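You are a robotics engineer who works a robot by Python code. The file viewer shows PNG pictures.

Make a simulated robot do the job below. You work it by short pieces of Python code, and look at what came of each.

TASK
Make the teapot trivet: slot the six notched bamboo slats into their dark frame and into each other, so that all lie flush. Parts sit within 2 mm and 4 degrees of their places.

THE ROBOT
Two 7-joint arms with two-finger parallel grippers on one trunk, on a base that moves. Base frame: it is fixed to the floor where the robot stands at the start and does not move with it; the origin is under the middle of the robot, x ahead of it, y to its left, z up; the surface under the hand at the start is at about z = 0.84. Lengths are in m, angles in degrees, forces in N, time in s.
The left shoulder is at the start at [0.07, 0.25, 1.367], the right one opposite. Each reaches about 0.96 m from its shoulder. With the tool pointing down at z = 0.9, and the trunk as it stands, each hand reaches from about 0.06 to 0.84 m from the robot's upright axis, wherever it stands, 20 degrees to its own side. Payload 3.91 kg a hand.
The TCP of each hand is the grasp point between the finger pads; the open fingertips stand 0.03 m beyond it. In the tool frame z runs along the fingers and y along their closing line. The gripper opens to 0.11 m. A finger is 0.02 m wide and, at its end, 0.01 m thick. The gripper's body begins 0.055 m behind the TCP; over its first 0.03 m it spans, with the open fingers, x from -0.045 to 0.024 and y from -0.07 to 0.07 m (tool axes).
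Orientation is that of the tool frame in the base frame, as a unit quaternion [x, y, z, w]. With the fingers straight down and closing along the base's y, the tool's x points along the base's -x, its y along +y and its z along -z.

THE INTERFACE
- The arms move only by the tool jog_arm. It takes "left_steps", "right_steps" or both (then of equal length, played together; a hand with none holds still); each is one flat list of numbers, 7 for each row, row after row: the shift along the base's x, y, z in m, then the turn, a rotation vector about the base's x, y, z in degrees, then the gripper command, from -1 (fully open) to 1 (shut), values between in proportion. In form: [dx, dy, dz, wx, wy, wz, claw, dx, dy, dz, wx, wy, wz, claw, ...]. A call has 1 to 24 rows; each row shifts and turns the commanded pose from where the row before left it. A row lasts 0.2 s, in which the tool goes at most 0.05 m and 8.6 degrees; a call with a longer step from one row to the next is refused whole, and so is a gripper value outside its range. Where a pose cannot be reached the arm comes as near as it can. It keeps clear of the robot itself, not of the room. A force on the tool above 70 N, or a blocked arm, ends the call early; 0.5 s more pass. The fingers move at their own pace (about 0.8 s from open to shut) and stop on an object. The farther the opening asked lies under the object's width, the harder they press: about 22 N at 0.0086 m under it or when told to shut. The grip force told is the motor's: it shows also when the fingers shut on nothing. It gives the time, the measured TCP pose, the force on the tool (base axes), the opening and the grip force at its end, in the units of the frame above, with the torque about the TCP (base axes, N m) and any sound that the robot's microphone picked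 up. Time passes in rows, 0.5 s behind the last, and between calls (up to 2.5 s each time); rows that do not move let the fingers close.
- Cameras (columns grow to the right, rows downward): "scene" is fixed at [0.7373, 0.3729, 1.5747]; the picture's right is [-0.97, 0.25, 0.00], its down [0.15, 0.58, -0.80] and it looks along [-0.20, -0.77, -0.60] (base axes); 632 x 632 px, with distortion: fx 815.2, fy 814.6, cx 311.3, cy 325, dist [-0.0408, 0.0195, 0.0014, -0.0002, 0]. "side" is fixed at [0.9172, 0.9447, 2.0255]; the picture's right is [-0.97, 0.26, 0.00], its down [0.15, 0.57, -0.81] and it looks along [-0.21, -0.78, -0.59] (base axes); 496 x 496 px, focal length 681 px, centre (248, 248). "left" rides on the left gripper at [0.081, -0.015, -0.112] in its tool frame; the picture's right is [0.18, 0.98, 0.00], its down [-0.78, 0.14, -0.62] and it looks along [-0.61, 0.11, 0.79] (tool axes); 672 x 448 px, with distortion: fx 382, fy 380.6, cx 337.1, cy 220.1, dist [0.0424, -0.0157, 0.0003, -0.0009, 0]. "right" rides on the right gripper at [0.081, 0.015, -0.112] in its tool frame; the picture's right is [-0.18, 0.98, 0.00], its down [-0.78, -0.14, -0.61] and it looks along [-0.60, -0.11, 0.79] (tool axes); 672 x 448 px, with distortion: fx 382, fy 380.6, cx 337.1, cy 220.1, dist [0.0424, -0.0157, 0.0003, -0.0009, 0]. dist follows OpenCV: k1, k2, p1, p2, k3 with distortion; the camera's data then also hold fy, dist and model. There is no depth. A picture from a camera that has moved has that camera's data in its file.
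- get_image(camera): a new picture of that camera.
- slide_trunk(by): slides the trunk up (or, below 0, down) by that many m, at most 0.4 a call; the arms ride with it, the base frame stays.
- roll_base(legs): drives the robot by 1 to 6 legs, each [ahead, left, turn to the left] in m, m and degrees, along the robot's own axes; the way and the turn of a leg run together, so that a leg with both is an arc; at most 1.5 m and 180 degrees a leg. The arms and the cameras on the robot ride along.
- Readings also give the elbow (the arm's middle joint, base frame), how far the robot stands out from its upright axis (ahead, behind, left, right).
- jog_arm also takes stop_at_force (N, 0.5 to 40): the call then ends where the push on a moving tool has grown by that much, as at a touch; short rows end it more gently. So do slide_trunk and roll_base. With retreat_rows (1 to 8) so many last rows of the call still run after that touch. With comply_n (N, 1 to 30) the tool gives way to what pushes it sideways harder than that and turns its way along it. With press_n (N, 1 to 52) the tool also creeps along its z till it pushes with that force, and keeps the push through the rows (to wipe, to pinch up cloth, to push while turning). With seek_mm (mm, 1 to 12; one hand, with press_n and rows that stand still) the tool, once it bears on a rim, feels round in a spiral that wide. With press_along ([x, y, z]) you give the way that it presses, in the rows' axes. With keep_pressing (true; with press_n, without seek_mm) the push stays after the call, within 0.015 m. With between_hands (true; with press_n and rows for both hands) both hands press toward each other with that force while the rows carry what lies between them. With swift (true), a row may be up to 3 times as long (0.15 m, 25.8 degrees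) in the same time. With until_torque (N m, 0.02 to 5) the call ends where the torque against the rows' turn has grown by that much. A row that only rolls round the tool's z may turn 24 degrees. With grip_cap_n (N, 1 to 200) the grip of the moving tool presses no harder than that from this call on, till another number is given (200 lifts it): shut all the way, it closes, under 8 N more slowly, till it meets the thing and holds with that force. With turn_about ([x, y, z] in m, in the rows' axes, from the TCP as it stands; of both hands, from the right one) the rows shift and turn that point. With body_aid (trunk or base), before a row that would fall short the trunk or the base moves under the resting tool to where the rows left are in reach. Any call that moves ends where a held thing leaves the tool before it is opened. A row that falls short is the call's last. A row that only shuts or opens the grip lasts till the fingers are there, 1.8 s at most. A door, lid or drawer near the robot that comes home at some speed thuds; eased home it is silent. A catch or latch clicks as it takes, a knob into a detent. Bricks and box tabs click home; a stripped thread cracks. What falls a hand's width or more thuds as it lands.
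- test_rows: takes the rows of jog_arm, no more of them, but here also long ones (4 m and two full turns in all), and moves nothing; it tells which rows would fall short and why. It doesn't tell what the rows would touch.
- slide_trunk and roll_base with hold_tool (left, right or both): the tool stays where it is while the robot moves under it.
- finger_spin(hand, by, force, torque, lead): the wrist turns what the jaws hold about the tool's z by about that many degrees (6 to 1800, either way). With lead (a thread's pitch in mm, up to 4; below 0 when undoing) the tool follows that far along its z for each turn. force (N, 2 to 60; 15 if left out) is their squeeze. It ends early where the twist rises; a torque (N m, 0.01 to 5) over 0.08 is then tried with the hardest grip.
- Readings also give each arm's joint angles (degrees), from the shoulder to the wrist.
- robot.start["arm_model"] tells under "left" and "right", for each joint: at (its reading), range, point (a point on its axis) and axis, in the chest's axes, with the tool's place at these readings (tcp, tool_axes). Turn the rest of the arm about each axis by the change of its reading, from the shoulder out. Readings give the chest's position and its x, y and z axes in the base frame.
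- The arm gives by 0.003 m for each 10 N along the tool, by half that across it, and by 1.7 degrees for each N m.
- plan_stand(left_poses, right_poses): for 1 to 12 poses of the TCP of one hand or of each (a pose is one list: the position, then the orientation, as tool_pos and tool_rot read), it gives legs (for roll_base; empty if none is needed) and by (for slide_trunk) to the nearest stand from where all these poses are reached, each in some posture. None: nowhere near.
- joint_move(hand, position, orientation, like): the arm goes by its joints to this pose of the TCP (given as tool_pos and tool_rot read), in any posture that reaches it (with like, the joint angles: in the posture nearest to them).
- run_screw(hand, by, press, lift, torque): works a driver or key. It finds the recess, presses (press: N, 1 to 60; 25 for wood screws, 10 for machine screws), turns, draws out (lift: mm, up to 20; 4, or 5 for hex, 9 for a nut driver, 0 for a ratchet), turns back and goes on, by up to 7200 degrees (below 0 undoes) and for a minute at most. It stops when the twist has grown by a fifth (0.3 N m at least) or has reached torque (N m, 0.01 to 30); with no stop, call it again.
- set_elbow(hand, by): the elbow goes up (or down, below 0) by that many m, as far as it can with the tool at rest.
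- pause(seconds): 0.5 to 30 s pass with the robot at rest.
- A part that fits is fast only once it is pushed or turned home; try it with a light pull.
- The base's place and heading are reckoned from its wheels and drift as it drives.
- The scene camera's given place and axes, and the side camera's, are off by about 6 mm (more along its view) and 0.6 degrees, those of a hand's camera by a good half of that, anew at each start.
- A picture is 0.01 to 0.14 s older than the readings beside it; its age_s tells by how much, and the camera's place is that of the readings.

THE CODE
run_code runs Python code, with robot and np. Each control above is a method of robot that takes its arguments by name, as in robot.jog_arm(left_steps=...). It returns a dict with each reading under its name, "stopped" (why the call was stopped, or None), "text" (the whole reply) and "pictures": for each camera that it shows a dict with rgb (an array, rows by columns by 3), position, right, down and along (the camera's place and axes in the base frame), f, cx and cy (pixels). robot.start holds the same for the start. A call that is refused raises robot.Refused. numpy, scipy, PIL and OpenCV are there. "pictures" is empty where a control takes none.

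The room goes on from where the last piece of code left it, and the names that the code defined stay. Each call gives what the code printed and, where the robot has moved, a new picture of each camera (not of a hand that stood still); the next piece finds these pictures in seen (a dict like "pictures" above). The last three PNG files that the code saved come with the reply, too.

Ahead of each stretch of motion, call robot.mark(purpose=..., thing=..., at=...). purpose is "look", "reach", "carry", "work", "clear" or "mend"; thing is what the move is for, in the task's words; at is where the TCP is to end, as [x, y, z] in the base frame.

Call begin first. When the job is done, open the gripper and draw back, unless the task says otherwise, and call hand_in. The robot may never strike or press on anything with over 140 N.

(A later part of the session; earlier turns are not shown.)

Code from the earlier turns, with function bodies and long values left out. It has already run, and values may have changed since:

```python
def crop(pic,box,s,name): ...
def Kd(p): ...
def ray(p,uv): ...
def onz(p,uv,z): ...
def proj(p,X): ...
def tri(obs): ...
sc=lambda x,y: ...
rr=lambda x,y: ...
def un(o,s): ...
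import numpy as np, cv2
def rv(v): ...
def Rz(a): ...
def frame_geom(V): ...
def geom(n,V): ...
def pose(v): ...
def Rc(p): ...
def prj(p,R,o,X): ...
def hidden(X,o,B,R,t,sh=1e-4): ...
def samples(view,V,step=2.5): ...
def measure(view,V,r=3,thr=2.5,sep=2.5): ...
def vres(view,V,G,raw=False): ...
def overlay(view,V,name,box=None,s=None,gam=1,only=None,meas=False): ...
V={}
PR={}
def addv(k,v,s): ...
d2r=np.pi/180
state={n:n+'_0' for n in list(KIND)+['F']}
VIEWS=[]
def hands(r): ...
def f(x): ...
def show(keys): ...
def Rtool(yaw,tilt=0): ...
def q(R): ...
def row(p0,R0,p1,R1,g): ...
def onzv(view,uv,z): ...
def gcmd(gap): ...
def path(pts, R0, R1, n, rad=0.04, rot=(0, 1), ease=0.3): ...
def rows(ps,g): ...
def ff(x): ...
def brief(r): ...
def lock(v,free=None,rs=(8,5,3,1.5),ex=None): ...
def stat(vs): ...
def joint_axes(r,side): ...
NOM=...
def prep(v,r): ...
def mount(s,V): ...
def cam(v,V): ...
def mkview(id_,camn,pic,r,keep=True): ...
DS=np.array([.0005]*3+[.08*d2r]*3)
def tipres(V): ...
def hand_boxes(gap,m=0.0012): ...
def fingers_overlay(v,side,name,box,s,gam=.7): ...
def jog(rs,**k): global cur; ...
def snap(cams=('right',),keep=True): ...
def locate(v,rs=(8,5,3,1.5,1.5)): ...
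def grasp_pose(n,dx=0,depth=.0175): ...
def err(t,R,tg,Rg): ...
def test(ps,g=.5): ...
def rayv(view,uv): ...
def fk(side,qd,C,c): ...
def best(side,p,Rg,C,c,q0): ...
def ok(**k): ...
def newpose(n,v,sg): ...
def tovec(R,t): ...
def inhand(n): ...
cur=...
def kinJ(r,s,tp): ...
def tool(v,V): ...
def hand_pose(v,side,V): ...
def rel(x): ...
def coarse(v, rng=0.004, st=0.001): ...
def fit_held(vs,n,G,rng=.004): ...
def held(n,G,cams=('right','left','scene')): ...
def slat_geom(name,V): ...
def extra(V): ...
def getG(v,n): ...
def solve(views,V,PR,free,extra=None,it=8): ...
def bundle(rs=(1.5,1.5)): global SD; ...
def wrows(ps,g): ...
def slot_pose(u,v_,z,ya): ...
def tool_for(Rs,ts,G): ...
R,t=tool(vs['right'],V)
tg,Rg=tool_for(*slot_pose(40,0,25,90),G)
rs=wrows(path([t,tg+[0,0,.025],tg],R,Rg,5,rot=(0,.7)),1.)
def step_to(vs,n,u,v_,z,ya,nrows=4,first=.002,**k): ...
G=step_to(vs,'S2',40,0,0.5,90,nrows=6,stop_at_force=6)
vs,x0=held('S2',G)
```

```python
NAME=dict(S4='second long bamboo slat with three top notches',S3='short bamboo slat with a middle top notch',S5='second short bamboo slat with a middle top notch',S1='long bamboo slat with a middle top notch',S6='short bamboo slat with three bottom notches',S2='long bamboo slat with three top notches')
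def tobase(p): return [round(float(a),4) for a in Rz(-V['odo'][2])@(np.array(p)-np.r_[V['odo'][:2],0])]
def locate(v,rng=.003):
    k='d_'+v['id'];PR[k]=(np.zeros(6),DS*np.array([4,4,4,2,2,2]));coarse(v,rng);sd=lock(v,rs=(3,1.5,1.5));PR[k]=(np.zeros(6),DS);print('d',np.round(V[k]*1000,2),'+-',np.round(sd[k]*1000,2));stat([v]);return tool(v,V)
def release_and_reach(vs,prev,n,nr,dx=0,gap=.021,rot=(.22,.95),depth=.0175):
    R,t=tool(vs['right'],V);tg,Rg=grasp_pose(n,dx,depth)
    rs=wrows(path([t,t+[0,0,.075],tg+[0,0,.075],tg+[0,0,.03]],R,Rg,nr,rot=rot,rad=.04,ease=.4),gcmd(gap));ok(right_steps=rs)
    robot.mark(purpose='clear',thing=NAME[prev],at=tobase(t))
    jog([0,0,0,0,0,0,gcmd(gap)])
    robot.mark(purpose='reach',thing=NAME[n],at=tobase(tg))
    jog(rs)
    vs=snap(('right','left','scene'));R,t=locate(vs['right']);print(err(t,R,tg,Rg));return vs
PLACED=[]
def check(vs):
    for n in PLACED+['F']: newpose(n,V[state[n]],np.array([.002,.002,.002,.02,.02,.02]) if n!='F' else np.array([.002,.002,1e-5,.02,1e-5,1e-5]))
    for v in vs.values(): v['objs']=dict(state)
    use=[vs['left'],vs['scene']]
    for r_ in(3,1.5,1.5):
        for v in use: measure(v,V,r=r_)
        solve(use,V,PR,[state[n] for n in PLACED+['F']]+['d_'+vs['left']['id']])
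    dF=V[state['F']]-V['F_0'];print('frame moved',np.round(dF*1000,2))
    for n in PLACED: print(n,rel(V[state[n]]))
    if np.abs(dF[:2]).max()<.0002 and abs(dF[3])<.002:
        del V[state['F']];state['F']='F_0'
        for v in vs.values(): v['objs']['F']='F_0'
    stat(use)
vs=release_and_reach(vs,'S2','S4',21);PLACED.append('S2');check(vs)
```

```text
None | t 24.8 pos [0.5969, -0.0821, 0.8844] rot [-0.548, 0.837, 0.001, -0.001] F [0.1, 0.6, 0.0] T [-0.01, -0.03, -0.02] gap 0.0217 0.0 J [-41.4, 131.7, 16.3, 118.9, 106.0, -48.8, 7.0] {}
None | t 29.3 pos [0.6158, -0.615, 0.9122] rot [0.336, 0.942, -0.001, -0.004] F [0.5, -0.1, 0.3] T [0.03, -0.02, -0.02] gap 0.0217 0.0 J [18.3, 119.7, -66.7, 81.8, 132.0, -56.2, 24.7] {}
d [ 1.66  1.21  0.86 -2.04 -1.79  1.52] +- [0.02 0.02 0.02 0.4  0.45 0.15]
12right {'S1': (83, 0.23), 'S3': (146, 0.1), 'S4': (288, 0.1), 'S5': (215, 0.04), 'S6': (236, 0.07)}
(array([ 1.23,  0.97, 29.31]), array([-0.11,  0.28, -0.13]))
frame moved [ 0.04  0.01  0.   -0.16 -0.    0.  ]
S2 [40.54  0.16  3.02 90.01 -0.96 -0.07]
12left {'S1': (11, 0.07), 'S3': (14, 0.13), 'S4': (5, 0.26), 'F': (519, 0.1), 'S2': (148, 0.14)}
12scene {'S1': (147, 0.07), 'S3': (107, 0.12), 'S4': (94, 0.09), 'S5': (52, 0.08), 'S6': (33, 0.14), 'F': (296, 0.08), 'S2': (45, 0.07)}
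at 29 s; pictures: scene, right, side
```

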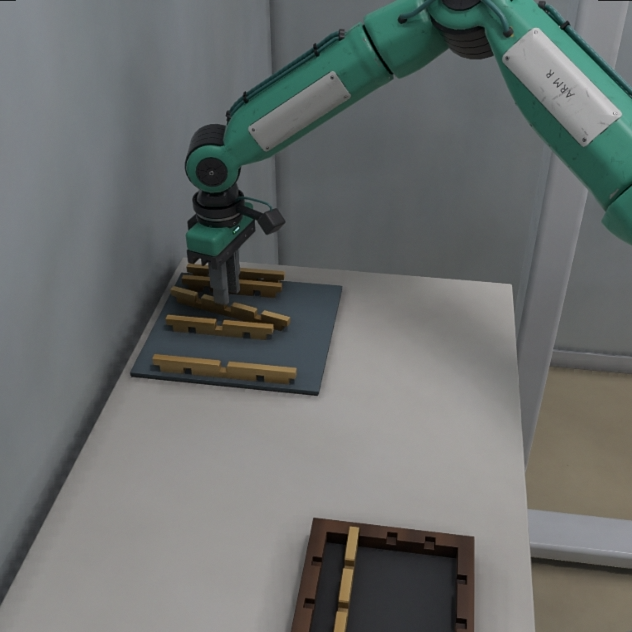

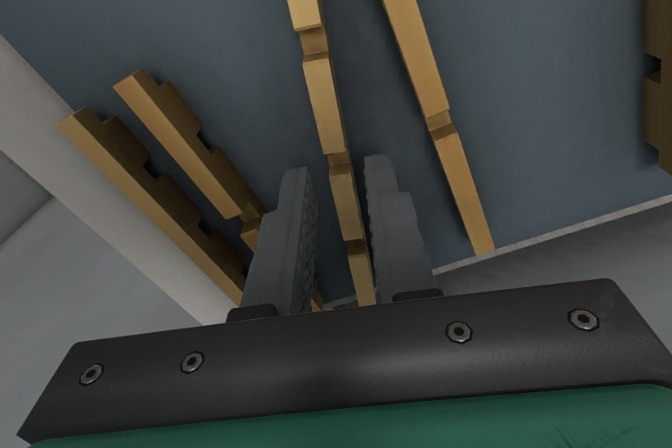

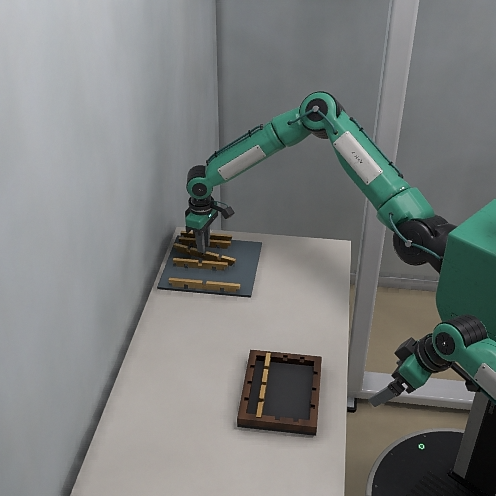

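```python
def grab(vs,n,dx=0,gap=.021,depth=.0175):
    R,t=tool(vs['right'],V);tg,Rg=grasp_pose(n,dx,depth)
    rs=wrows(path([t,np.r_[tg[:2],t[2]-.008],tg],R,Rg,4,rad=.002,rot=(0,.6),ease=.5),gcmd(gap))+[0,0,0,0,0,0,gcmd(gap)]+[0,0,0,0,0,0,1.];ok(right_steps=rs);jog(rs)
    assert cur['stopped'] is None and .008<cur['right_finger_gap']<.0105
    return inhand(n)
def carry(n,G,R,t,u,v_,ya,nr,where,rot=(.2,.92),z=28):
    tg,Rg=tool_for(*slot_pose(u,v_,z,ya),G)
    rs=wrows(path([t,t+[0,0,.08],tg+[0,0,.055],tg],R,Rg,nr,rot=rot,rad=.04,ease=.4),1.);ok(right_steps=rs)
    robot.mark(purpose='carry',thing=NAME[n]+', '+where,at=tobase(tool_for(*slot_pose(u,v_,3.1,ya),G)[0]))
    jog(rs);return held(n,G)
bundle((1.5,));show(['odo','k_right','F_0'])
G,R,t,vg=grab(vs,'S4')
vs,x0=carry('S4',G,R,t,-40,0,90,22,'into the near slots of the frame')
```

```text
odo [-0.02  0.36 11.87] +- [0.38 0.47 0.57]
k_right [ 0.08  0.08  0.15  0.49  0.73  0.21  0.41  0.3  -0.03  0.08  0.28 -0.03 -0.07] +- [0.92 0.59 0.74 0.93 1.1  1.19 1.27 0.56 0.56 0.55 0.6  0.77 0.79]
F_0 [ 560.75  -58.8   871.02 -400.75    0.     -0.03] +- [0.53 0.57 0.57 1.01 0.1  0.1 ]
None | t 31.0 pos [0.6135, -0.6148, 0.8837] rot [0.335, 0.942, -0.001, 0.0] F [0.5, 0.2, 0.7] T [-0.02, 0.01, -0.01] gap 0.0096 22.3 J [18.5, 117.5, -68.6, 81.9, 131.1, -53.1, 25.1] {}
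d [ 0.65 -0.27 -0.21 -0.35  2.25 -0.35] +- [0.03 0.02 0.04 0.52 0.66 0.28]
13right {'S3': (230, 0.13), 'S5': (271, 0.08), 'S6': (252, 0.08)}
moved [-0.3069 -0.5953 -0.0009 -0.2902  0.      0.    ] in hand [ 0.1398 -0.1165 12.8061] [ 0.0932 -0.0547  0.0527]
13right {'S3': (230, 0.13), 'S4': (235, 0.11), 'S5': (271, 0.08), 'S6': (252, 0.08)}
Traceback (most recent call last):
  File "code32", line 14, in <module>
    vs,x0=carry('S4',G,R,t,-40,0,90,22,'into the near slots of the frame')
          ~~~~~^^^^^^^^^^^^^^^^^^^^^^^^^^^^^^^^^^^^^^^^^^^^^^^^^^^^^^^^^^^
  File "code32", line 9, in carry
    rs=wrows(path([t,t+[0,0,.08],tg+[0,0,.055],tg],R,Rg,nr,rot=rot,rad=.04,ease=.4),1.);ok(right_steps=rs)
  File "code28", line 3, in wrows
    Q=Rz(-V['odo'][2]);return rows([(Q@p,Q@R) for p,R in ps],g)
                              ~~~~^^^^^^^^^^^^^^^^^^^^^^^^^^^^^
  File "code7", line 19, in rows
    m=np.array(out).reshape(-1,7);assert np.linalg.norm(m[:,:3],axis=1).max()<=.05 and np.linalg.norm(m[:,3:6],axis=1).max()<=8.6,(np.linalg.norm(m[:,:3],axis=1).max(),np.linalg.norm(m[:,3:6],axis=1).max())
                                         ^^^^^^^^^^^^^^^^^^^^^^^^^^^^^^^^^^^^^^^^^^^^^^^^^^^^^^^^^^^^^^^^^^^^^^^^^^^^^^^^^^^^^^^^
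AssertionError: (np.float64(0.051389485780752094), np.float64(7.852616067027101))
at 31 s; pictures: scene, right, side
```

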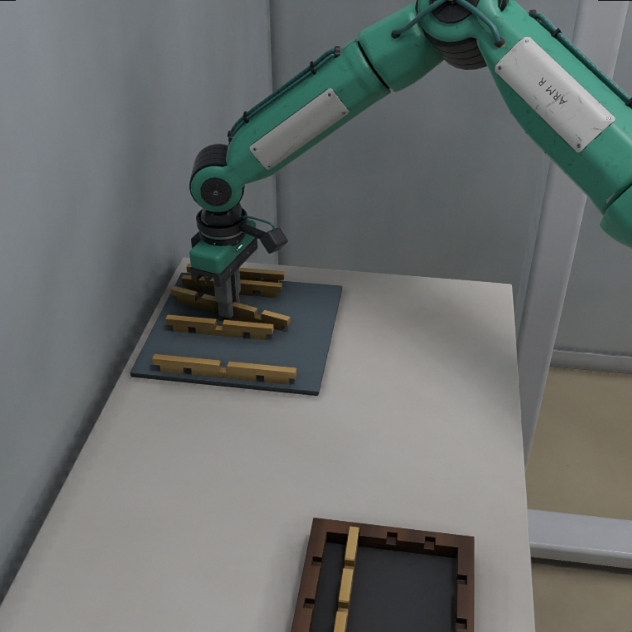

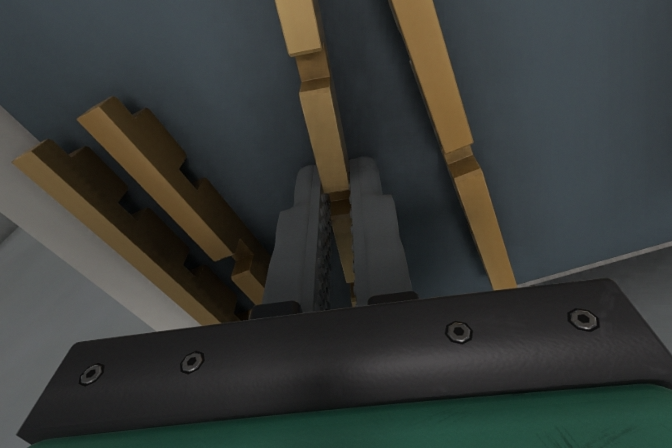

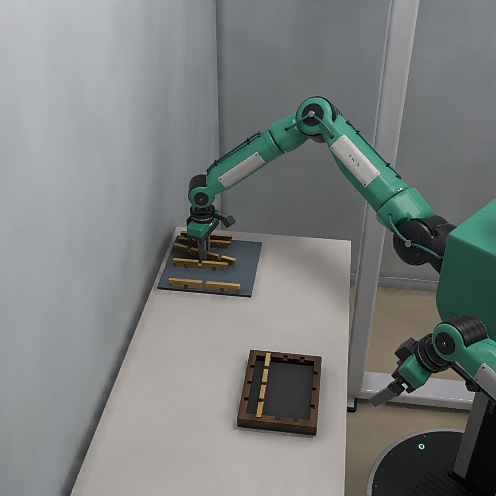

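```python
vs,x0=carry('S4',G,R,t,-40,0,90,24,'into the near slots of the frame')
```

```text
None | t 36.1 pos [0.5233, -0.0481, 0.9119] rot [-0.547, 0.837, 0.002, 0.0] F [-0.6, -0.2, -0.5] T [-0.01, 0.03, 0.01] gap 0.0096 22.4 J [-38.9, 133.5, 22.0, 130.0, 102.8, -50.8, 21.4] {}
right d [-0.61 -0.53  0.89  1.67  1.65 -0.11]
left d [-0.41 -0.45 -0.1  -0.69  0.24 -0.29]
seen-predicted [ 0.05  0.01 -0.5  -0.54 -0.88  3.61] +- [0.03 0.02 0.05 0.51 1.58 0.78]
14right {'S4': (234, 0.15), 'F': (780, 0.18), 'S2': (465, 0.27)}
14left {'S1': (4, 0.15), 'S3': (5, 0.09), 'S4': (123, 0.13), 'F': (427, 0.12), 'S2': (59, 0.11)}
14scene {'S1': (147, 0.1), 'S3': (112, 0.1), 'S4': (7, 0.64), 'S5': (103, 0.08), 'S6': (84, 0.12), 'F': (101, 0.13), 'S2': (20, 0.05)}
pred [-41.21   0.81  28.41  90.03   0.53  -0.26] seen [-41.22   0.86  27.9   90.     0.48  -0.06]
at 36 s; pictures: scene, right, side
```

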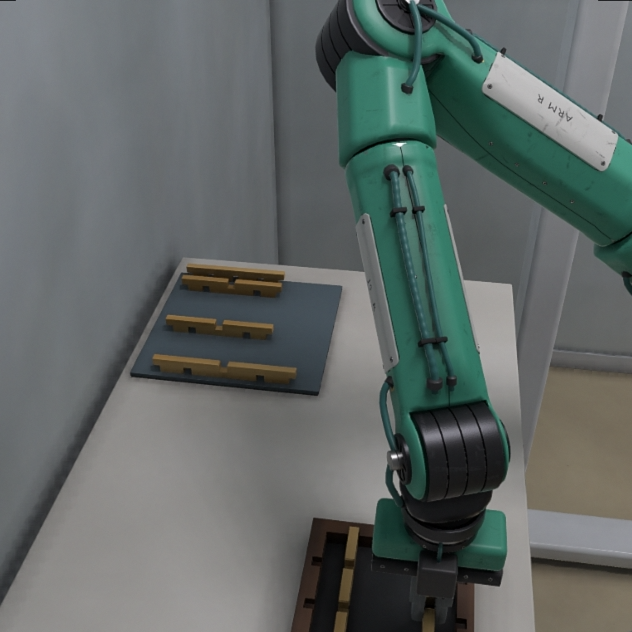

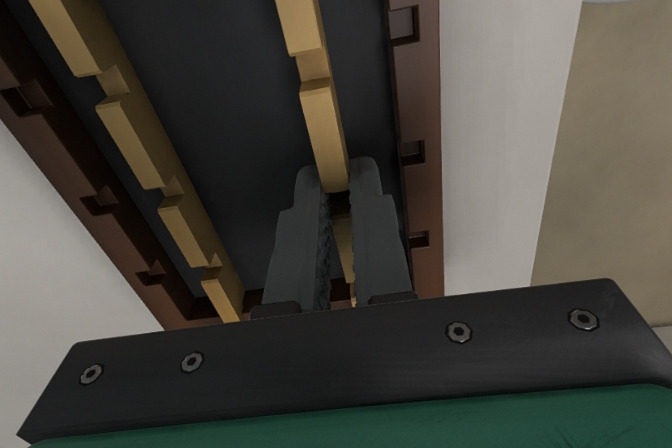

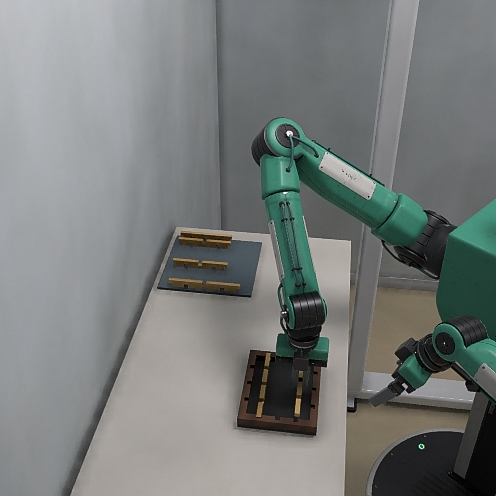

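```python
def joint(vs,n):
    for m in PLACED:
        k=state[m];PR[k][0][4:]=0;PR[k][1][4]=.002
    fr=['d_'+vs[s]['id'] for s in NOM]+[state[m] for m in PLACED+[n]]
    for r_ in(1.5,1.5):
        for v in vs.values(): measure(v,V,r=r_)
        solve(list(vs.values()),V,PR,fr)
    for m in PLACED+[n]: print(m,rel(V[state[m]]))
    stat([vs['right']])
joint(vs,'S4')
G=step_to(vs,'S4',-40,0,13,90,stop_at_force=5)
vs,x0=held('S4',G);joint(vs,'S4')
```

```text
S2 [40.61  0.4   3.16 90.02 -0.09 -0.03]
S4 [-41.22   0.94  27.99  90.04   0.46  -0.07]
14right {'S4': (233, 0.14), 'F': (788, 0.15), 'S2': (467, 0.1)}
in hand [ 0.1195 -0.0951 13.2076] [0.0364 0.1325 0.0235]
None | t 37.3 pos [0.5245, -0.0502, 0.896] rot [-0.547, 0.837, 0.0, 0.002] F [0.1, 0.1, 0.5] T [0.02, 0.0, 0.01] gap 0.0096 21.9 J [-40.8, 134.0, 21.2, 129.9, 100.0, -49.0, 23.1] {}
right d [-1.09 -0.26  1.08  0.9   2.37  0.2 ]
left d [-0.57 -0.57  0.22  0.48  0.44  0.15]
seen-predicted [ 0.01 -0.   -0.06  0.12  0.17 -0.16] +- [0.03 0.02 0.05 0.52 1.55 0.77]
15right {'S4': (232, 0.13), 'F': (784, 0.19), 'S2': (483, 0.11)}
15left {'S1': (2, 0.16), 'S4': (145, 0.12), 'F': (406, 0.13), 'S2': (72, 0.15)}
15scene {'S1': (147, 0.1), 'S3': (112, 0.1), 'S5': (103, 0.09), 'S6': (83, 0.12), 'F': (97, 0.12), 'S2': (20, 0.05)}
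pred [-39.59  -0.55  13.18  90.01   0.13  -0.15] seen [-39.58  -0.53  13.13  90.02   0.14  -0.16]
S2 [40.6   0.41  3.22 90.01 -0.1   0.  ]
S4 [-39.6   -0.53  13.17  90.02   0.1   -0.15]
15right {'S4': (232, 0.13), 'F': (784, 0.2), 'S2': (483, 0.1)}
at 37 s; pictures: scene, right, side
```

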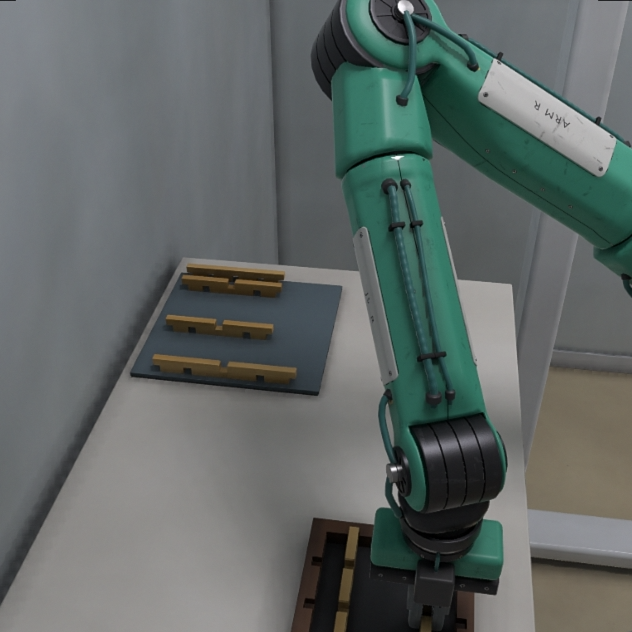

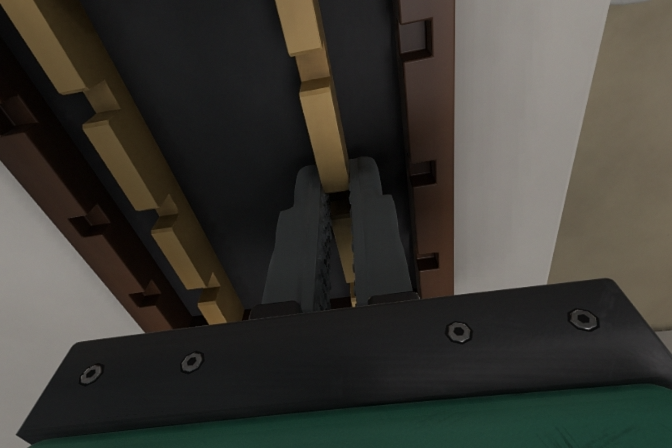

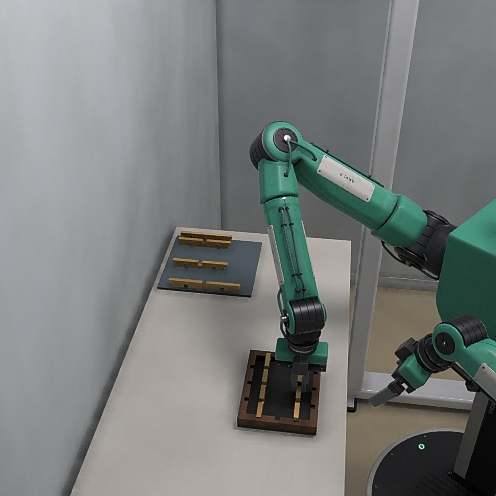

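```python
G=step_to(vs,'S4',-39.9,0.25,0.5,90,nrows=6,first=.001,stop_at_force=6)
vs,x0=held('S4',G);joint(vs,'S4')
overlay(vs['left'],V,'b.png',only=('F','S2'),gam=.6)
```

```text
in hand [ 0.1208 -0.0859 13.1892] [0.0384 0.1172 0.0334]
stopped in row 4 (right hand): the force on the tool changed by as much as was asked; the commanded pose now lies on the row's line, as far along as the tool got | t 38.6 pos [0.5239, -0.0495, 0.8931] rot [-0.547, 0.837, -0.001, 0.002] F [-2.0, -1.3, -1.1] T [-0.03, 0.04, 0.05] gap 0.0096 21.9 J [-42.2, 133.3, 22.4, 129.8, 98.9, -49.8, 23.9] {}
  >> ["stopped in row 4 (right hand): the force on the tool changed by as much as was asked; the commanded pose now lies on the row's line, as far along as the tool got"]
right d [-0.69  0.38  0.12  0.77  2.61  0.02]
left d [-0.59 -0.41  0.03 -0.4   0.05 -0.05]
seen-predicted [ 0.05  0.01 -0.07  0.69 -0.36 -0.25] +- [0.03 0.02 0.05 0.52 1.54 0.8 ]
16right {'S4': (233, 0.12), 'F': (774, 0.18), 'S2': (495, 0.1)}
16left {'S1': (3, 0.29), 'S4': (139, 0.1), 'S6': (1, 0.18), 'F': (399, 0.13), 'S2': (68, 0.14)}
16scene {'S1': (147, 0.1), 'S3': (112, 0.11), 'S5': (103, 0.08), 'S6': (84, 0.11), 'F': (95, 0.12), 'S2': (20, 0.05)}
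pred [-40.08   0.49   9.77  90.05   0.06  -0.06] seen [-40.09   0.54   9.7   90.09   0.04  -0.07]
S2 [40.59  0.41  3.25 90.05 -0.11 -0.01]
S4 [-40.11   0.53   9.76  90.1    0.01  -0.08]
16right {'S4': (233, 0.12), 'F': (772, 0.19), 'S2': (494, 0.1)}
at 39 s; pictures: scene, right, side, b.png
```

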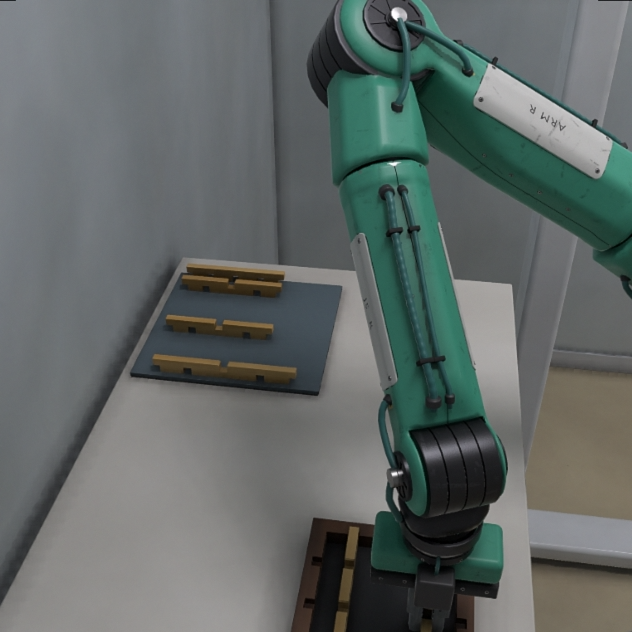

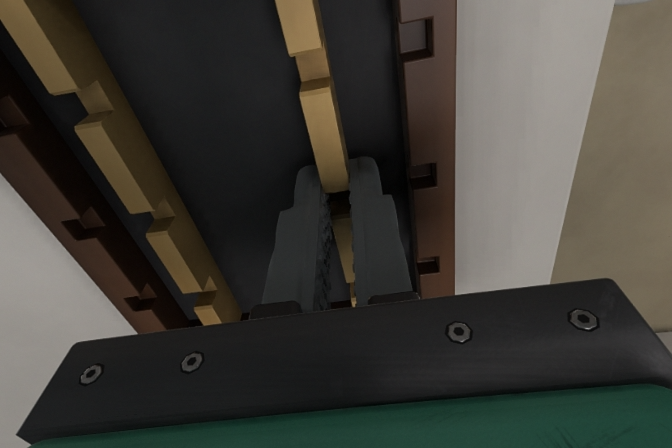

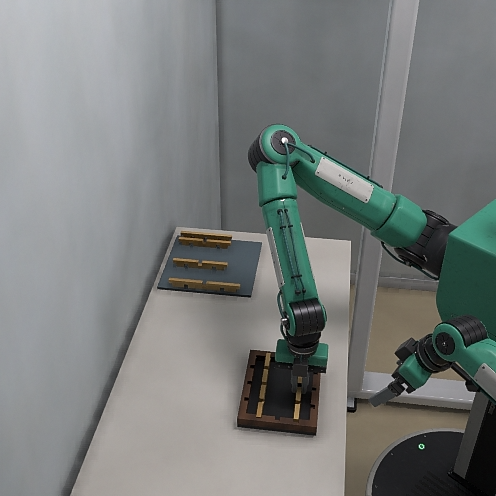

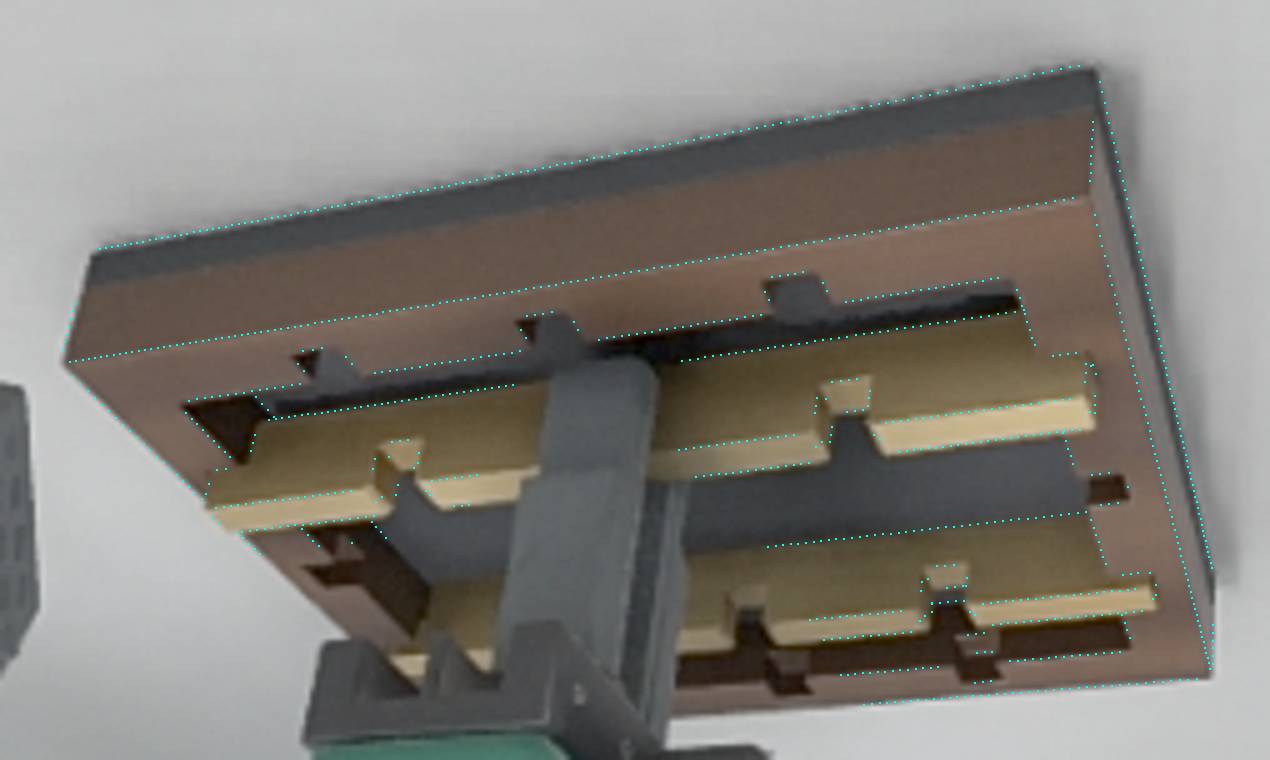

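```python
G=step_to(vs,'S4',-40.05,0.1,0.5,90,nrows=6,first=.0003,stop_at_force=7)
vs,x0=held('S4',G);joint(vs,'S4')
overlay(vs['left'],V,'b.png',only=('F','S2'),gam=.6)
```

```text
in hand [ 0.088  -0.0684 13.1781] [0.0126 0.0845 0.0759]
stopped in row 6 (right hand): the force on the tool changed by as much as was asked; the commanded pose now lies on the row's line, as far along as the tool got | t 40.7 pos [0.5228, -0.0484, 0.8871] rot [-0.547, 0.837, -0.004, 0.005] F [-0.5, -0.5, 0.2] T [0.0, -0.02, -0.01] gap 0.0096 21.8 J [-43.1, 133.7, 22.2, 129.8, 97.4, -49.0, 25.1] {}
  >> ["stopped in row 6 (right hand): the force on the tool changed by as much as was asked; the commanded pose now lies on the row's line, as far along as the tool got"]
right d [ 0.13 -1.    0.07  1.98  3.46  1.22]
left d [-0.57 -0.61  0.18 -0.38  0.26 -1.2 ]
seen-predicted [ 0.06 -0.03 -0.18 -0.22 -0.53  2.06] +- [0.03 0.02 0.05 0.53 1.85 0.83]
17right {'S4': (231, 0.13), 'F': (754, 0.16), 'S2': (485, 0.1)}
17left {'S4': (103, 0.1), 'F': (356, 0.15), 'S2': (63, 0.21)}
17scene {'S1': (147, 0.1), 'S3': (112, 0.1), 'S5': (103, 0.08), 'S6': (84, 0.11), 'F': (95, 0.12), 'S2': (21, 0.06)}
pred [-40.06   0.49   3.25  90.12  -0.3   -0.17] seen [-40.03   0.55   3.08  90.11  -0.33  -0.05]
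S2 [40.59  0.41  3.26 90.04 -0.09  0.  ]
S4 [-40.04   0.53   3.13  90.11  -0.36  -0.03]
17right {'S4': (231, 0.12), 'F': (750, 0.17), 'S2': (484, 0.1)}
at 41 s; pictures: scene, right, side, b.png
```

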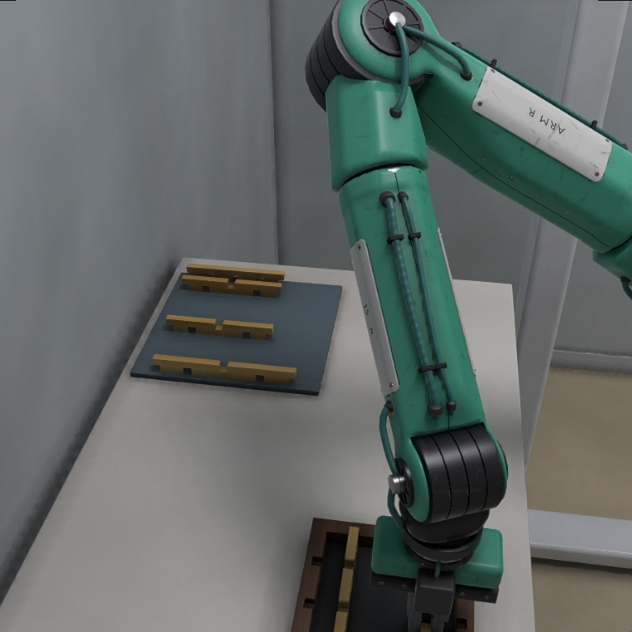

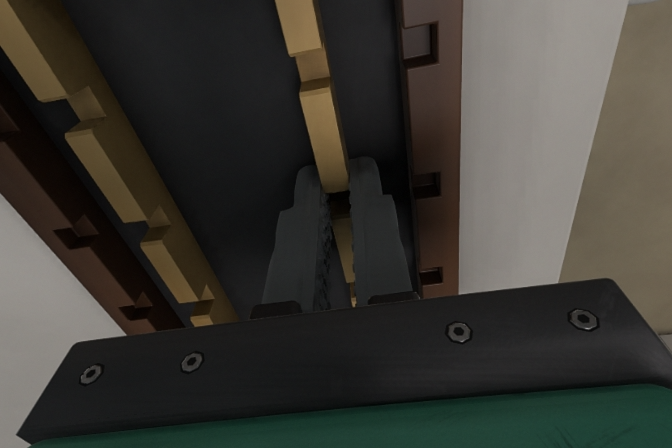

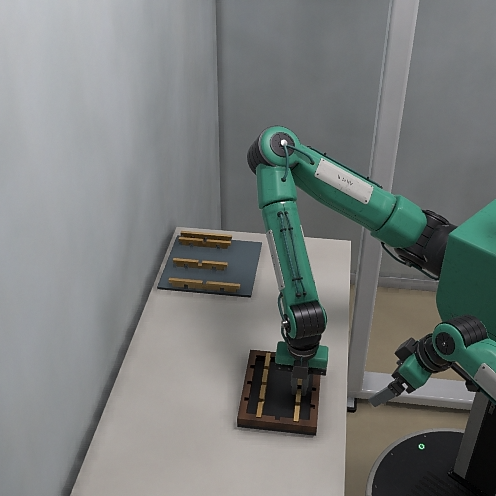

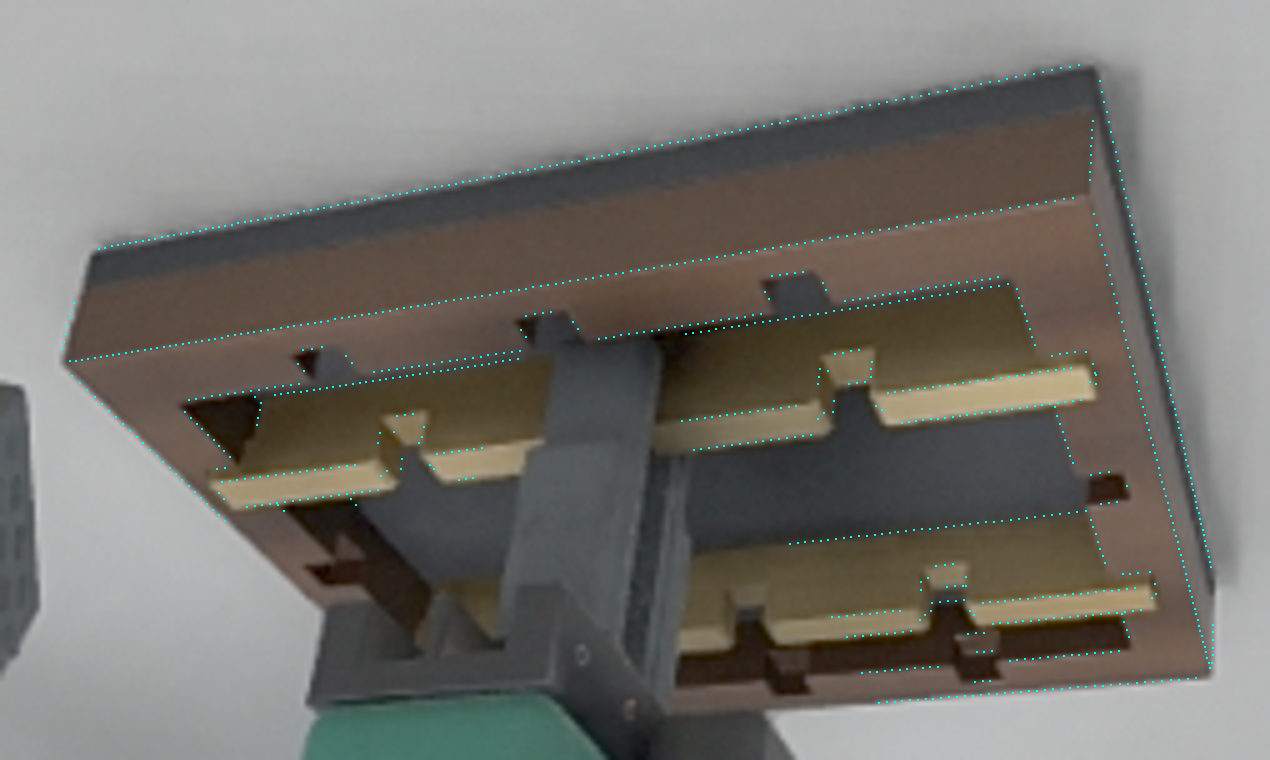

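```python
def check(vs):
    # a check only: the close fits are kept unless something has shifted
    old={n:V[state[n]].copy() for n in PLACED+['F']};PP=dict(PR)
    for n in PLACED: PP[state[n]]=(np.r_[old[n][:4],0,0],np.array([.002,.002,.002,.02,.003,.02]))
    PP[state['F']]=(old['F'],np.array([.002,.002,1e-5,.02,1e-5,1e-5]))
    use=[vs['left'],vs['scene']]
    for r_ in(3,1.5,1.5):
        for v in use: measure(v,V,r=r_)
        solve(use,V,PP,[state[n] for n in PLACED+['F']]+['d_'+vs['left']['id']])
    print('frame moved',np.round((V[state['F']]-old['F'])*1000,2))
    for n in PLACED: print(n,rel(V[state[n]]))
    stat(use)
    for n in old: V[state[n]]=old[n]
    VIEWS[:]=[v for v in VIEWS if not any(v is u for u in use)]
vs=release_and_reach(vs,'S4','S3',22);PLACED.append('S4')
newpose('S4',np.r_[V[state['S4']][:4],0,0],np.array([.002,.002,.002,.02,.002,.02]))
for v in vs.values(): v['objs']=dict(state)
check(vs)
```

```text
None | t 41.4 pos [0.5224, -0.0483, 0.8869] rot [-0.546, 0.838, -0.003, 0.001] F [0.0, -0.4, 0.0] T [0.0, 0.01, 0.01] gap 0.0214 0.2 J [-43.2, 133.9, 22.3, 129.7, 97.8, -49.2, 24.9] {}
None | t 46.0 pos [0.6353, -0.5734, 0.9122] rot [0.205, 0.979, -0.001, -0.006] F [0.1, 0.7, 0.2] T [-0.01, 0.01, 0.01] gap 0.0214 0.1 J [20.9, 117.4, -61.7, 84.8, 123.9, -59.2, 18.5] {}
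d [ 0.1  -0.36  0.07 -1.06  0.45 -0.38] +- [0.03 0.02 0.02 0.23 0.34 0.13]
18right {'S1': (343, 0.12), 'S3': (238, 0.12), 'S5': (379, 0.06), 'S6': (338, 0.04)}
(array([ 0.51, -0.95, 28.43]), array([-0.31,  0.63,  0.03]))
frame moved [ 0.03 -0.    0.   -0.09 -0.    0.  ]
S2 [40.58  0.15  3.05 90.02 -0.16 -0.06]
S4 [-40.23   0.65   3.24  90.09   0.13  -0.05]
18left {'S1': (12, 0.07), 'S3': (12, 0.1), 'S4': (133, 0.08), 'S6': (1, 0.03), 'F': (457, 0.12), 'S2': (148, 0.14)}
18scene {'S1': (147, 0.08), 'S3': (100, 0.11), 'S4': (39, 0.17), 'S5': (40, 0.11), 'S6': (31, 0.12), 'F': (285, 0.09), 'S2': (45, 0.09)}
at 46 s; pictures: scene, right, side
```

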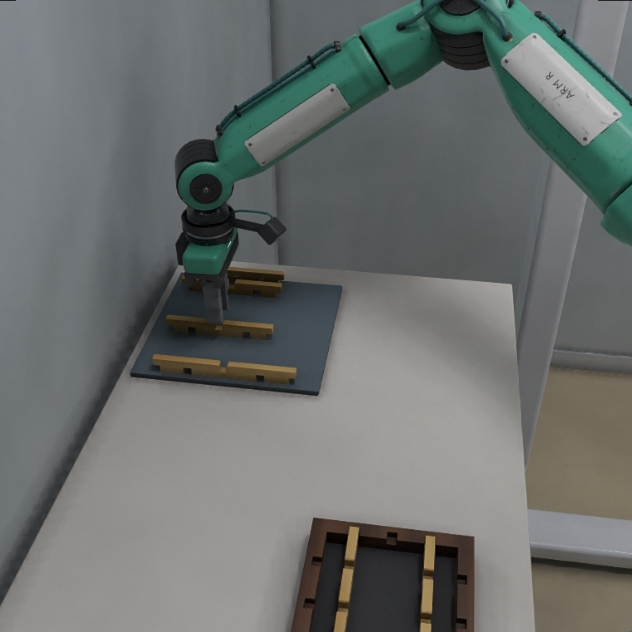

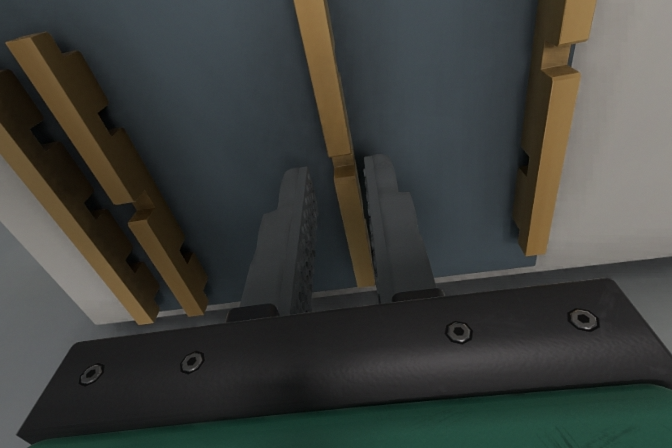

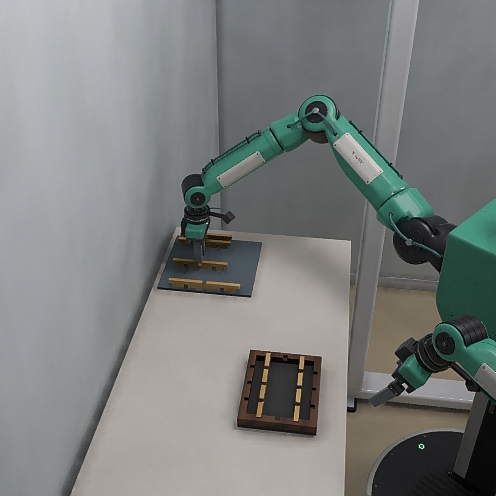

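```python
G,R,t,vg=grab(vs,'S3')
vs,x0=carry('S3',G,R,t,0,-50,0,21,'across the long slats into the right-hand slots',z=31);joint(vs,'S3')
overlay(vs['left'],V,'b.png',only=('F','S3'),gam=.6)
```

```text
None | t 47.7 pos [0.6363, -0.5706, 0.8836] rot [0.207, 0.978, 0.0, 0.002] F [-0.3, -0.4, 0.1] T [-0.03, 0.0, -0.02] gap 0.0094 22.2 J [21.0, 115.5, -63.7, 85.3, 122.8, -55.4, 19.5] {}
d [-0.59 -0.45 -0.11 -0.5   0.31  0.34] +- [0.03 0.03 0.02 0.31 0.41 0.18]
19right {'S1': (405, 0.13), 'S5': (331, 0.1), 'S6': (210, 0.06)}
moved [ 0.4029  0.8979 -0.0006 -5.0779 -0.0001 -0.    ] in hand [-0.6124 -0.0348 12.7483] [-0.0624  0.2466 -0.0618]
19right {'S1': (405, 0.13), 'S3': (194, 0.13), 'S5': (331, 0.1), 'S6': (210, 0.06)}
None | t 52.3 pos [0.5391, -0.1121, 0.9158] rot [0.207, 0.978, 0.001, 0.002] F [-0.5, -0.8, -1.1] T [0.04, -0.03, -0.01] gap 0.0094 22.1 J [-27.5, 131.2, 6.2, 130.6, 104.6, -47.6, 100.9] {}
right d [-0.12 -0.32 -0.28 -1.02 -2.25 -0.17]
left d [-0.58 -0.72 -0.09  0.44  0.73  0.87]
seen-predicted [-0.   -0.01  0.12 -0.4   1.22  3.16] +- [0.06 0.05 0.07 0.59 1.42 1.31]
20right {'S3': (202, 0.11), 'S4': (493, 0.13), 'F': (628, 0.16), 'S2': (313, 0.19)}
20left {'S1': (3, 0.2), 'S3': (58, 0.06), 'S4': (116, 0.1), 'F': (413, 0.14), 'S2': (114, 0.2)}
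20scene {'S1': (147, 0.1), 'S3': (30, 0.11), 'S4': (20, 0.13), 'S5': (103, 0.09), 'S6': (84, 0.12), 'F': (137, 0.1), 'S2': (24, 0.06)}
pred [  0.08 -50.7   31.52  -0.28   0.07  -0.08] seen [  0.08 -50.71  31.64  -0.31   0.14   0.1 ]
S2 [40.56  0.41  3.08 90.07 -0.13 -0.1 ]
S4 [-40.01   0.6    3.14  90.02  -0.03  -0.03]
S3 [  0.09 -50.69  31.63  -0.34   0.15   0.13]
20right {'S3': (202, 0.1), 'S4': (494, 0.08), 'F': (628, 0.14), 'S2': (313, 0.13)}
at 52 s; pictures: scene, right, side, b.png
```

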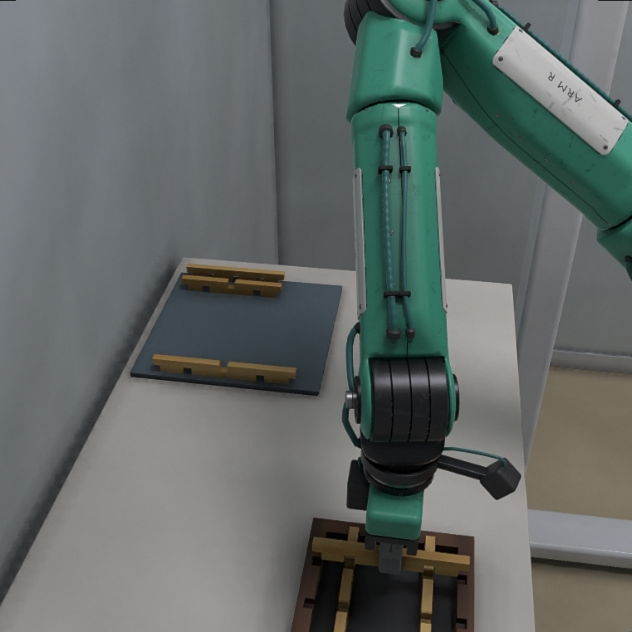

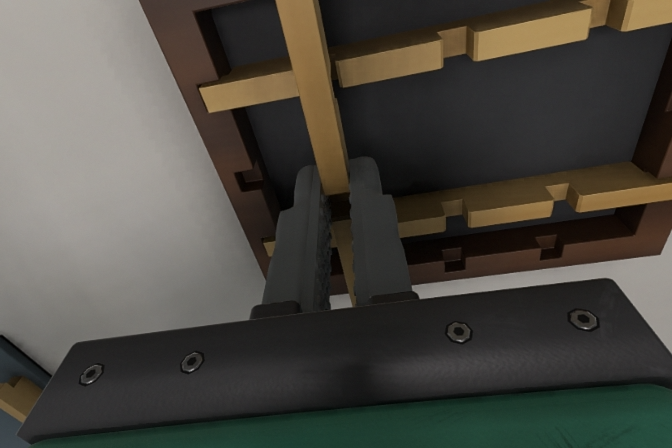

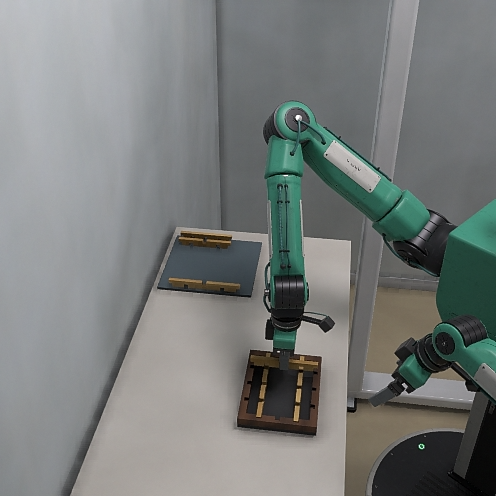

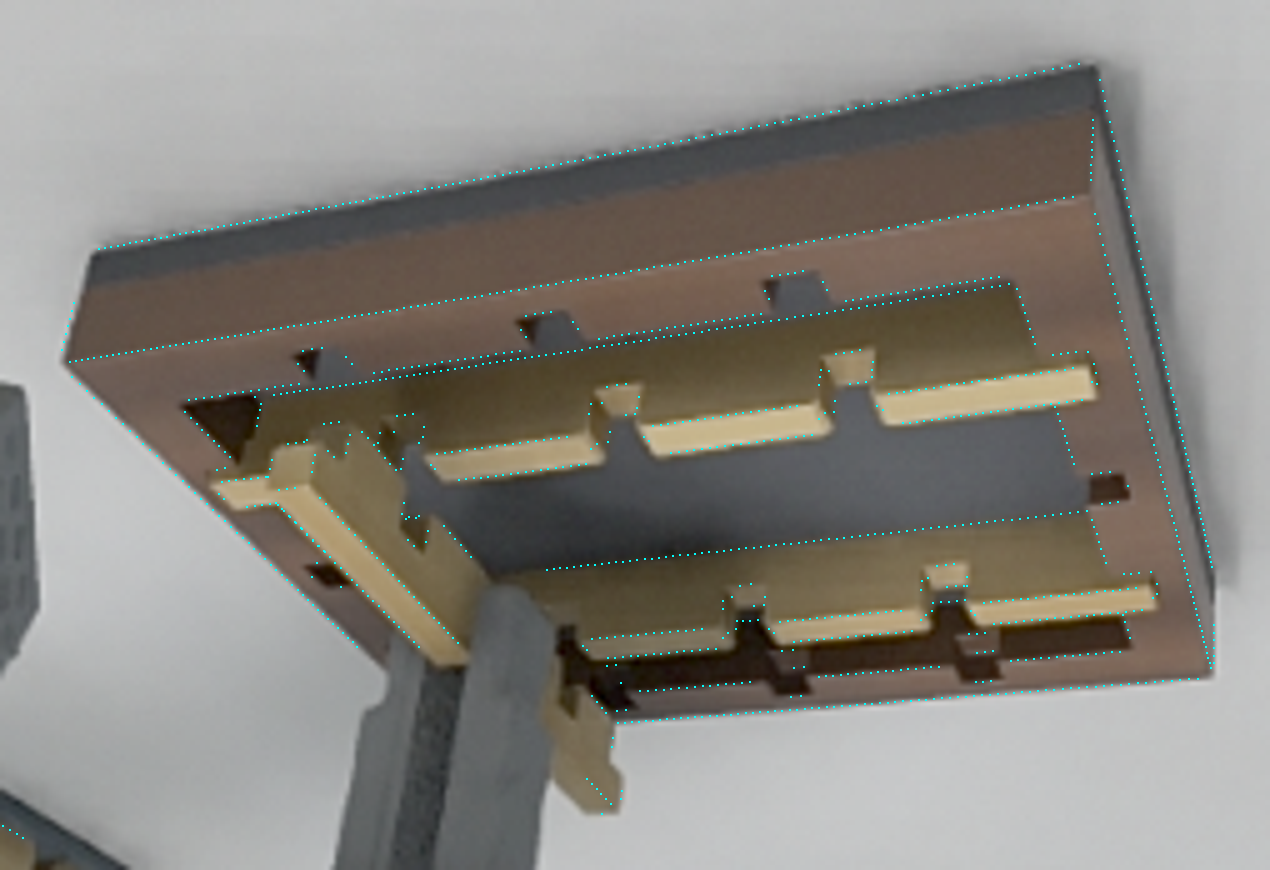

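```python
G=step_to(vs,'S3',0.2,-49.75,16,0,stop_at_force=6)
vs,x0=held('S3',G);joint(vs,'S3')
```

```text
in hand [-0.6085 -0.0505 12.6373] [ 0.0113  0.3847 -0.0844]
None | t 53.5 pos [0.5403, -0.1099, 0.9002] rot [0.203, 0.979, 0.0, 0.001] F [-0.3, 0.1, -0.2] T [-0.05, 0.01, 0.03] gap 0.0094 21.8 J [-30.5, 131.6, 6.6, 130.1, 102.4, -45.7, 101.9] {}
right d [-0.39 -0.43 -0.1  -0.92 -1.65 -0.16]
left d [-0.44 -0.58 -0.02  0.19  1.09 -0.32]
seen-predicted [ 0.01 -0.01 -0.08  0.52 -0.15 -1.71] +- [0.07 0.05 0.08 0.63 1.44 1.44]
21right {'S3': (194, 0.08), 'S4': (579, 0.1), 'F': (475, 0.16), 'S2': (318, 0.21)}
21left {'S3': (45, 0.1), 'S4': (115, 0.08), 'F': (404, 0.13), 'S2': (106, 0.18)}
21scene {'S1': (147, 0.1), 'S3': (28, 0.14), 'S4': (16, 0.21), 'S5': (103, 0.09), 'S6': (83, 0.11), 'F': (124, 0.1), 'S2': (20, 0.17)}
pred [  0.2  -48.96  16.13   0.14   0.06   0.17] seen [  0.21 -48.98  16.05   0.17   0.05   0.07]
S2 [40.38  0.55  3.01 90.03 -0.17 -0.17]
S4 [-40.01   0.51   3.09  90.06  -0.05  -0.09]
S3 [  0.25 -49.03  15.93   0.23   0.12   0.01]
21right {'S3': (193, 0.08), 'S4': (578, 0.08), 'F': (495, 0.22), 'S2': (319, 0.14)}
at 54 s; pictures: scene, right, side
```

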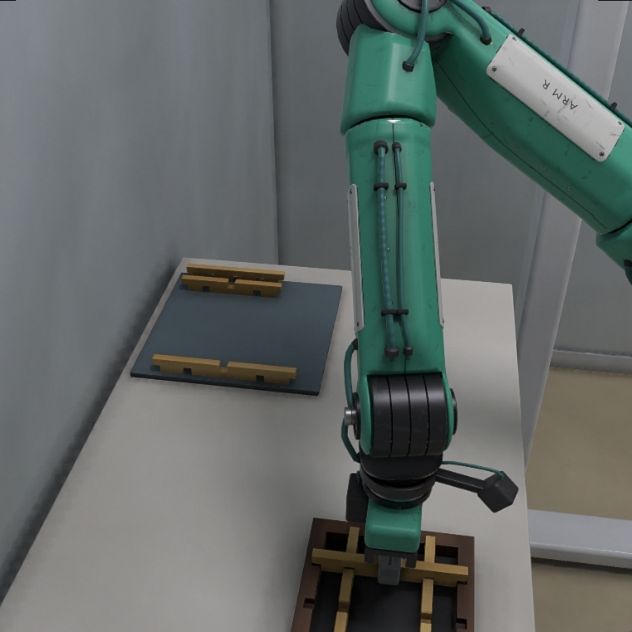

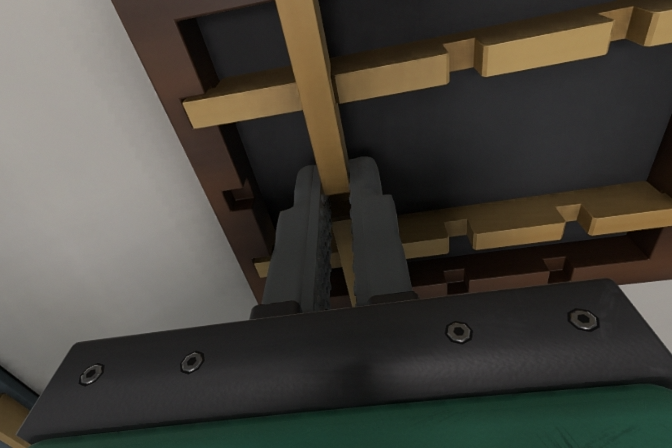

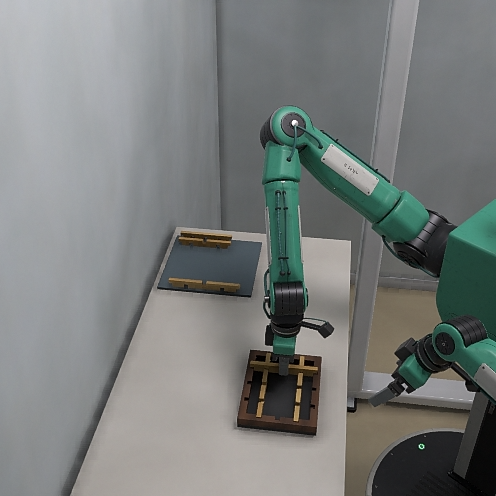

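```python
G=step_to(vs,'S3',0.2,-49.85,0.5,0,nrows=7,first=.001,stop_at_force=8)
vs,x0=held('S3',G);joint(vs,'S3')
overlay(vs['left'],V,'b.png',only=('F','S3'),gam=.6)
```

```text
in hand [-0.6164 -0.0679 12.692 ] [-0.0008  0.2158 -0.058 ]
None | t 55.2 pos [0.539, -0.1123, 0.8861] rot [0.204, 0.979, 0.0, 0.001] F [0.8, -1.3, 6.7] T [0.05, 0.0, -0.03] gap 0.0094 22.6 J [-32.8, 131.8, 6.5, 129.9, 100.3, -44.0, 103.4] {}
right d [-0.1   0.56  0.9  -3.98  0.1  -0.05]
left d [ 0.69 -0.34  0.32  1.01  0.26  0.57]
seen-predicted [ 0.02  0.02 -0.01 -0.45 -0.69 -1.17] +- [0.1  0.07 0.13 0.68 1.49 2.06]
22right {'S3': (171, 0.06), 'S4': (605, 0.21), 'F': (400, 0.17), 'S2': (311, 0.21)}
22left {'S3': (30, 0.05), 'S4': (119, 0.1), 'F': (398, 0.13), 'S2': (106, 0.15)}
22scene {'S1': (147, 0.1), 'S3': (16, 0.07), 'S4': (12, 0.36), 'S5': (103, 0.09), 'S6': (83, 0.11), 'F': (108, 0.12), 'S2': (13, 0.23)}
pred [ -0.41 -49.55   3.5    0.13  -0.11   0.04] seen [ -0.39 -49.52   3.49   0.1   -0.14  -0.03]
S2 [40.1   0.34  3.08 89.82 -0.15 -0.08]
S4 [-39.9    0.01   3.    89.91  -0.04  -0.1 ]
S3 [ -0.27 -49.9    3.04   0.13   0.08  -0.03]
22right {'S3': (172, 0.07), 'S4': (610, 0.08), 'F': (367, 0.23), 'S2': (287, 0.21)}
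at 55 s; pictures: scene, right, side, b.png
```

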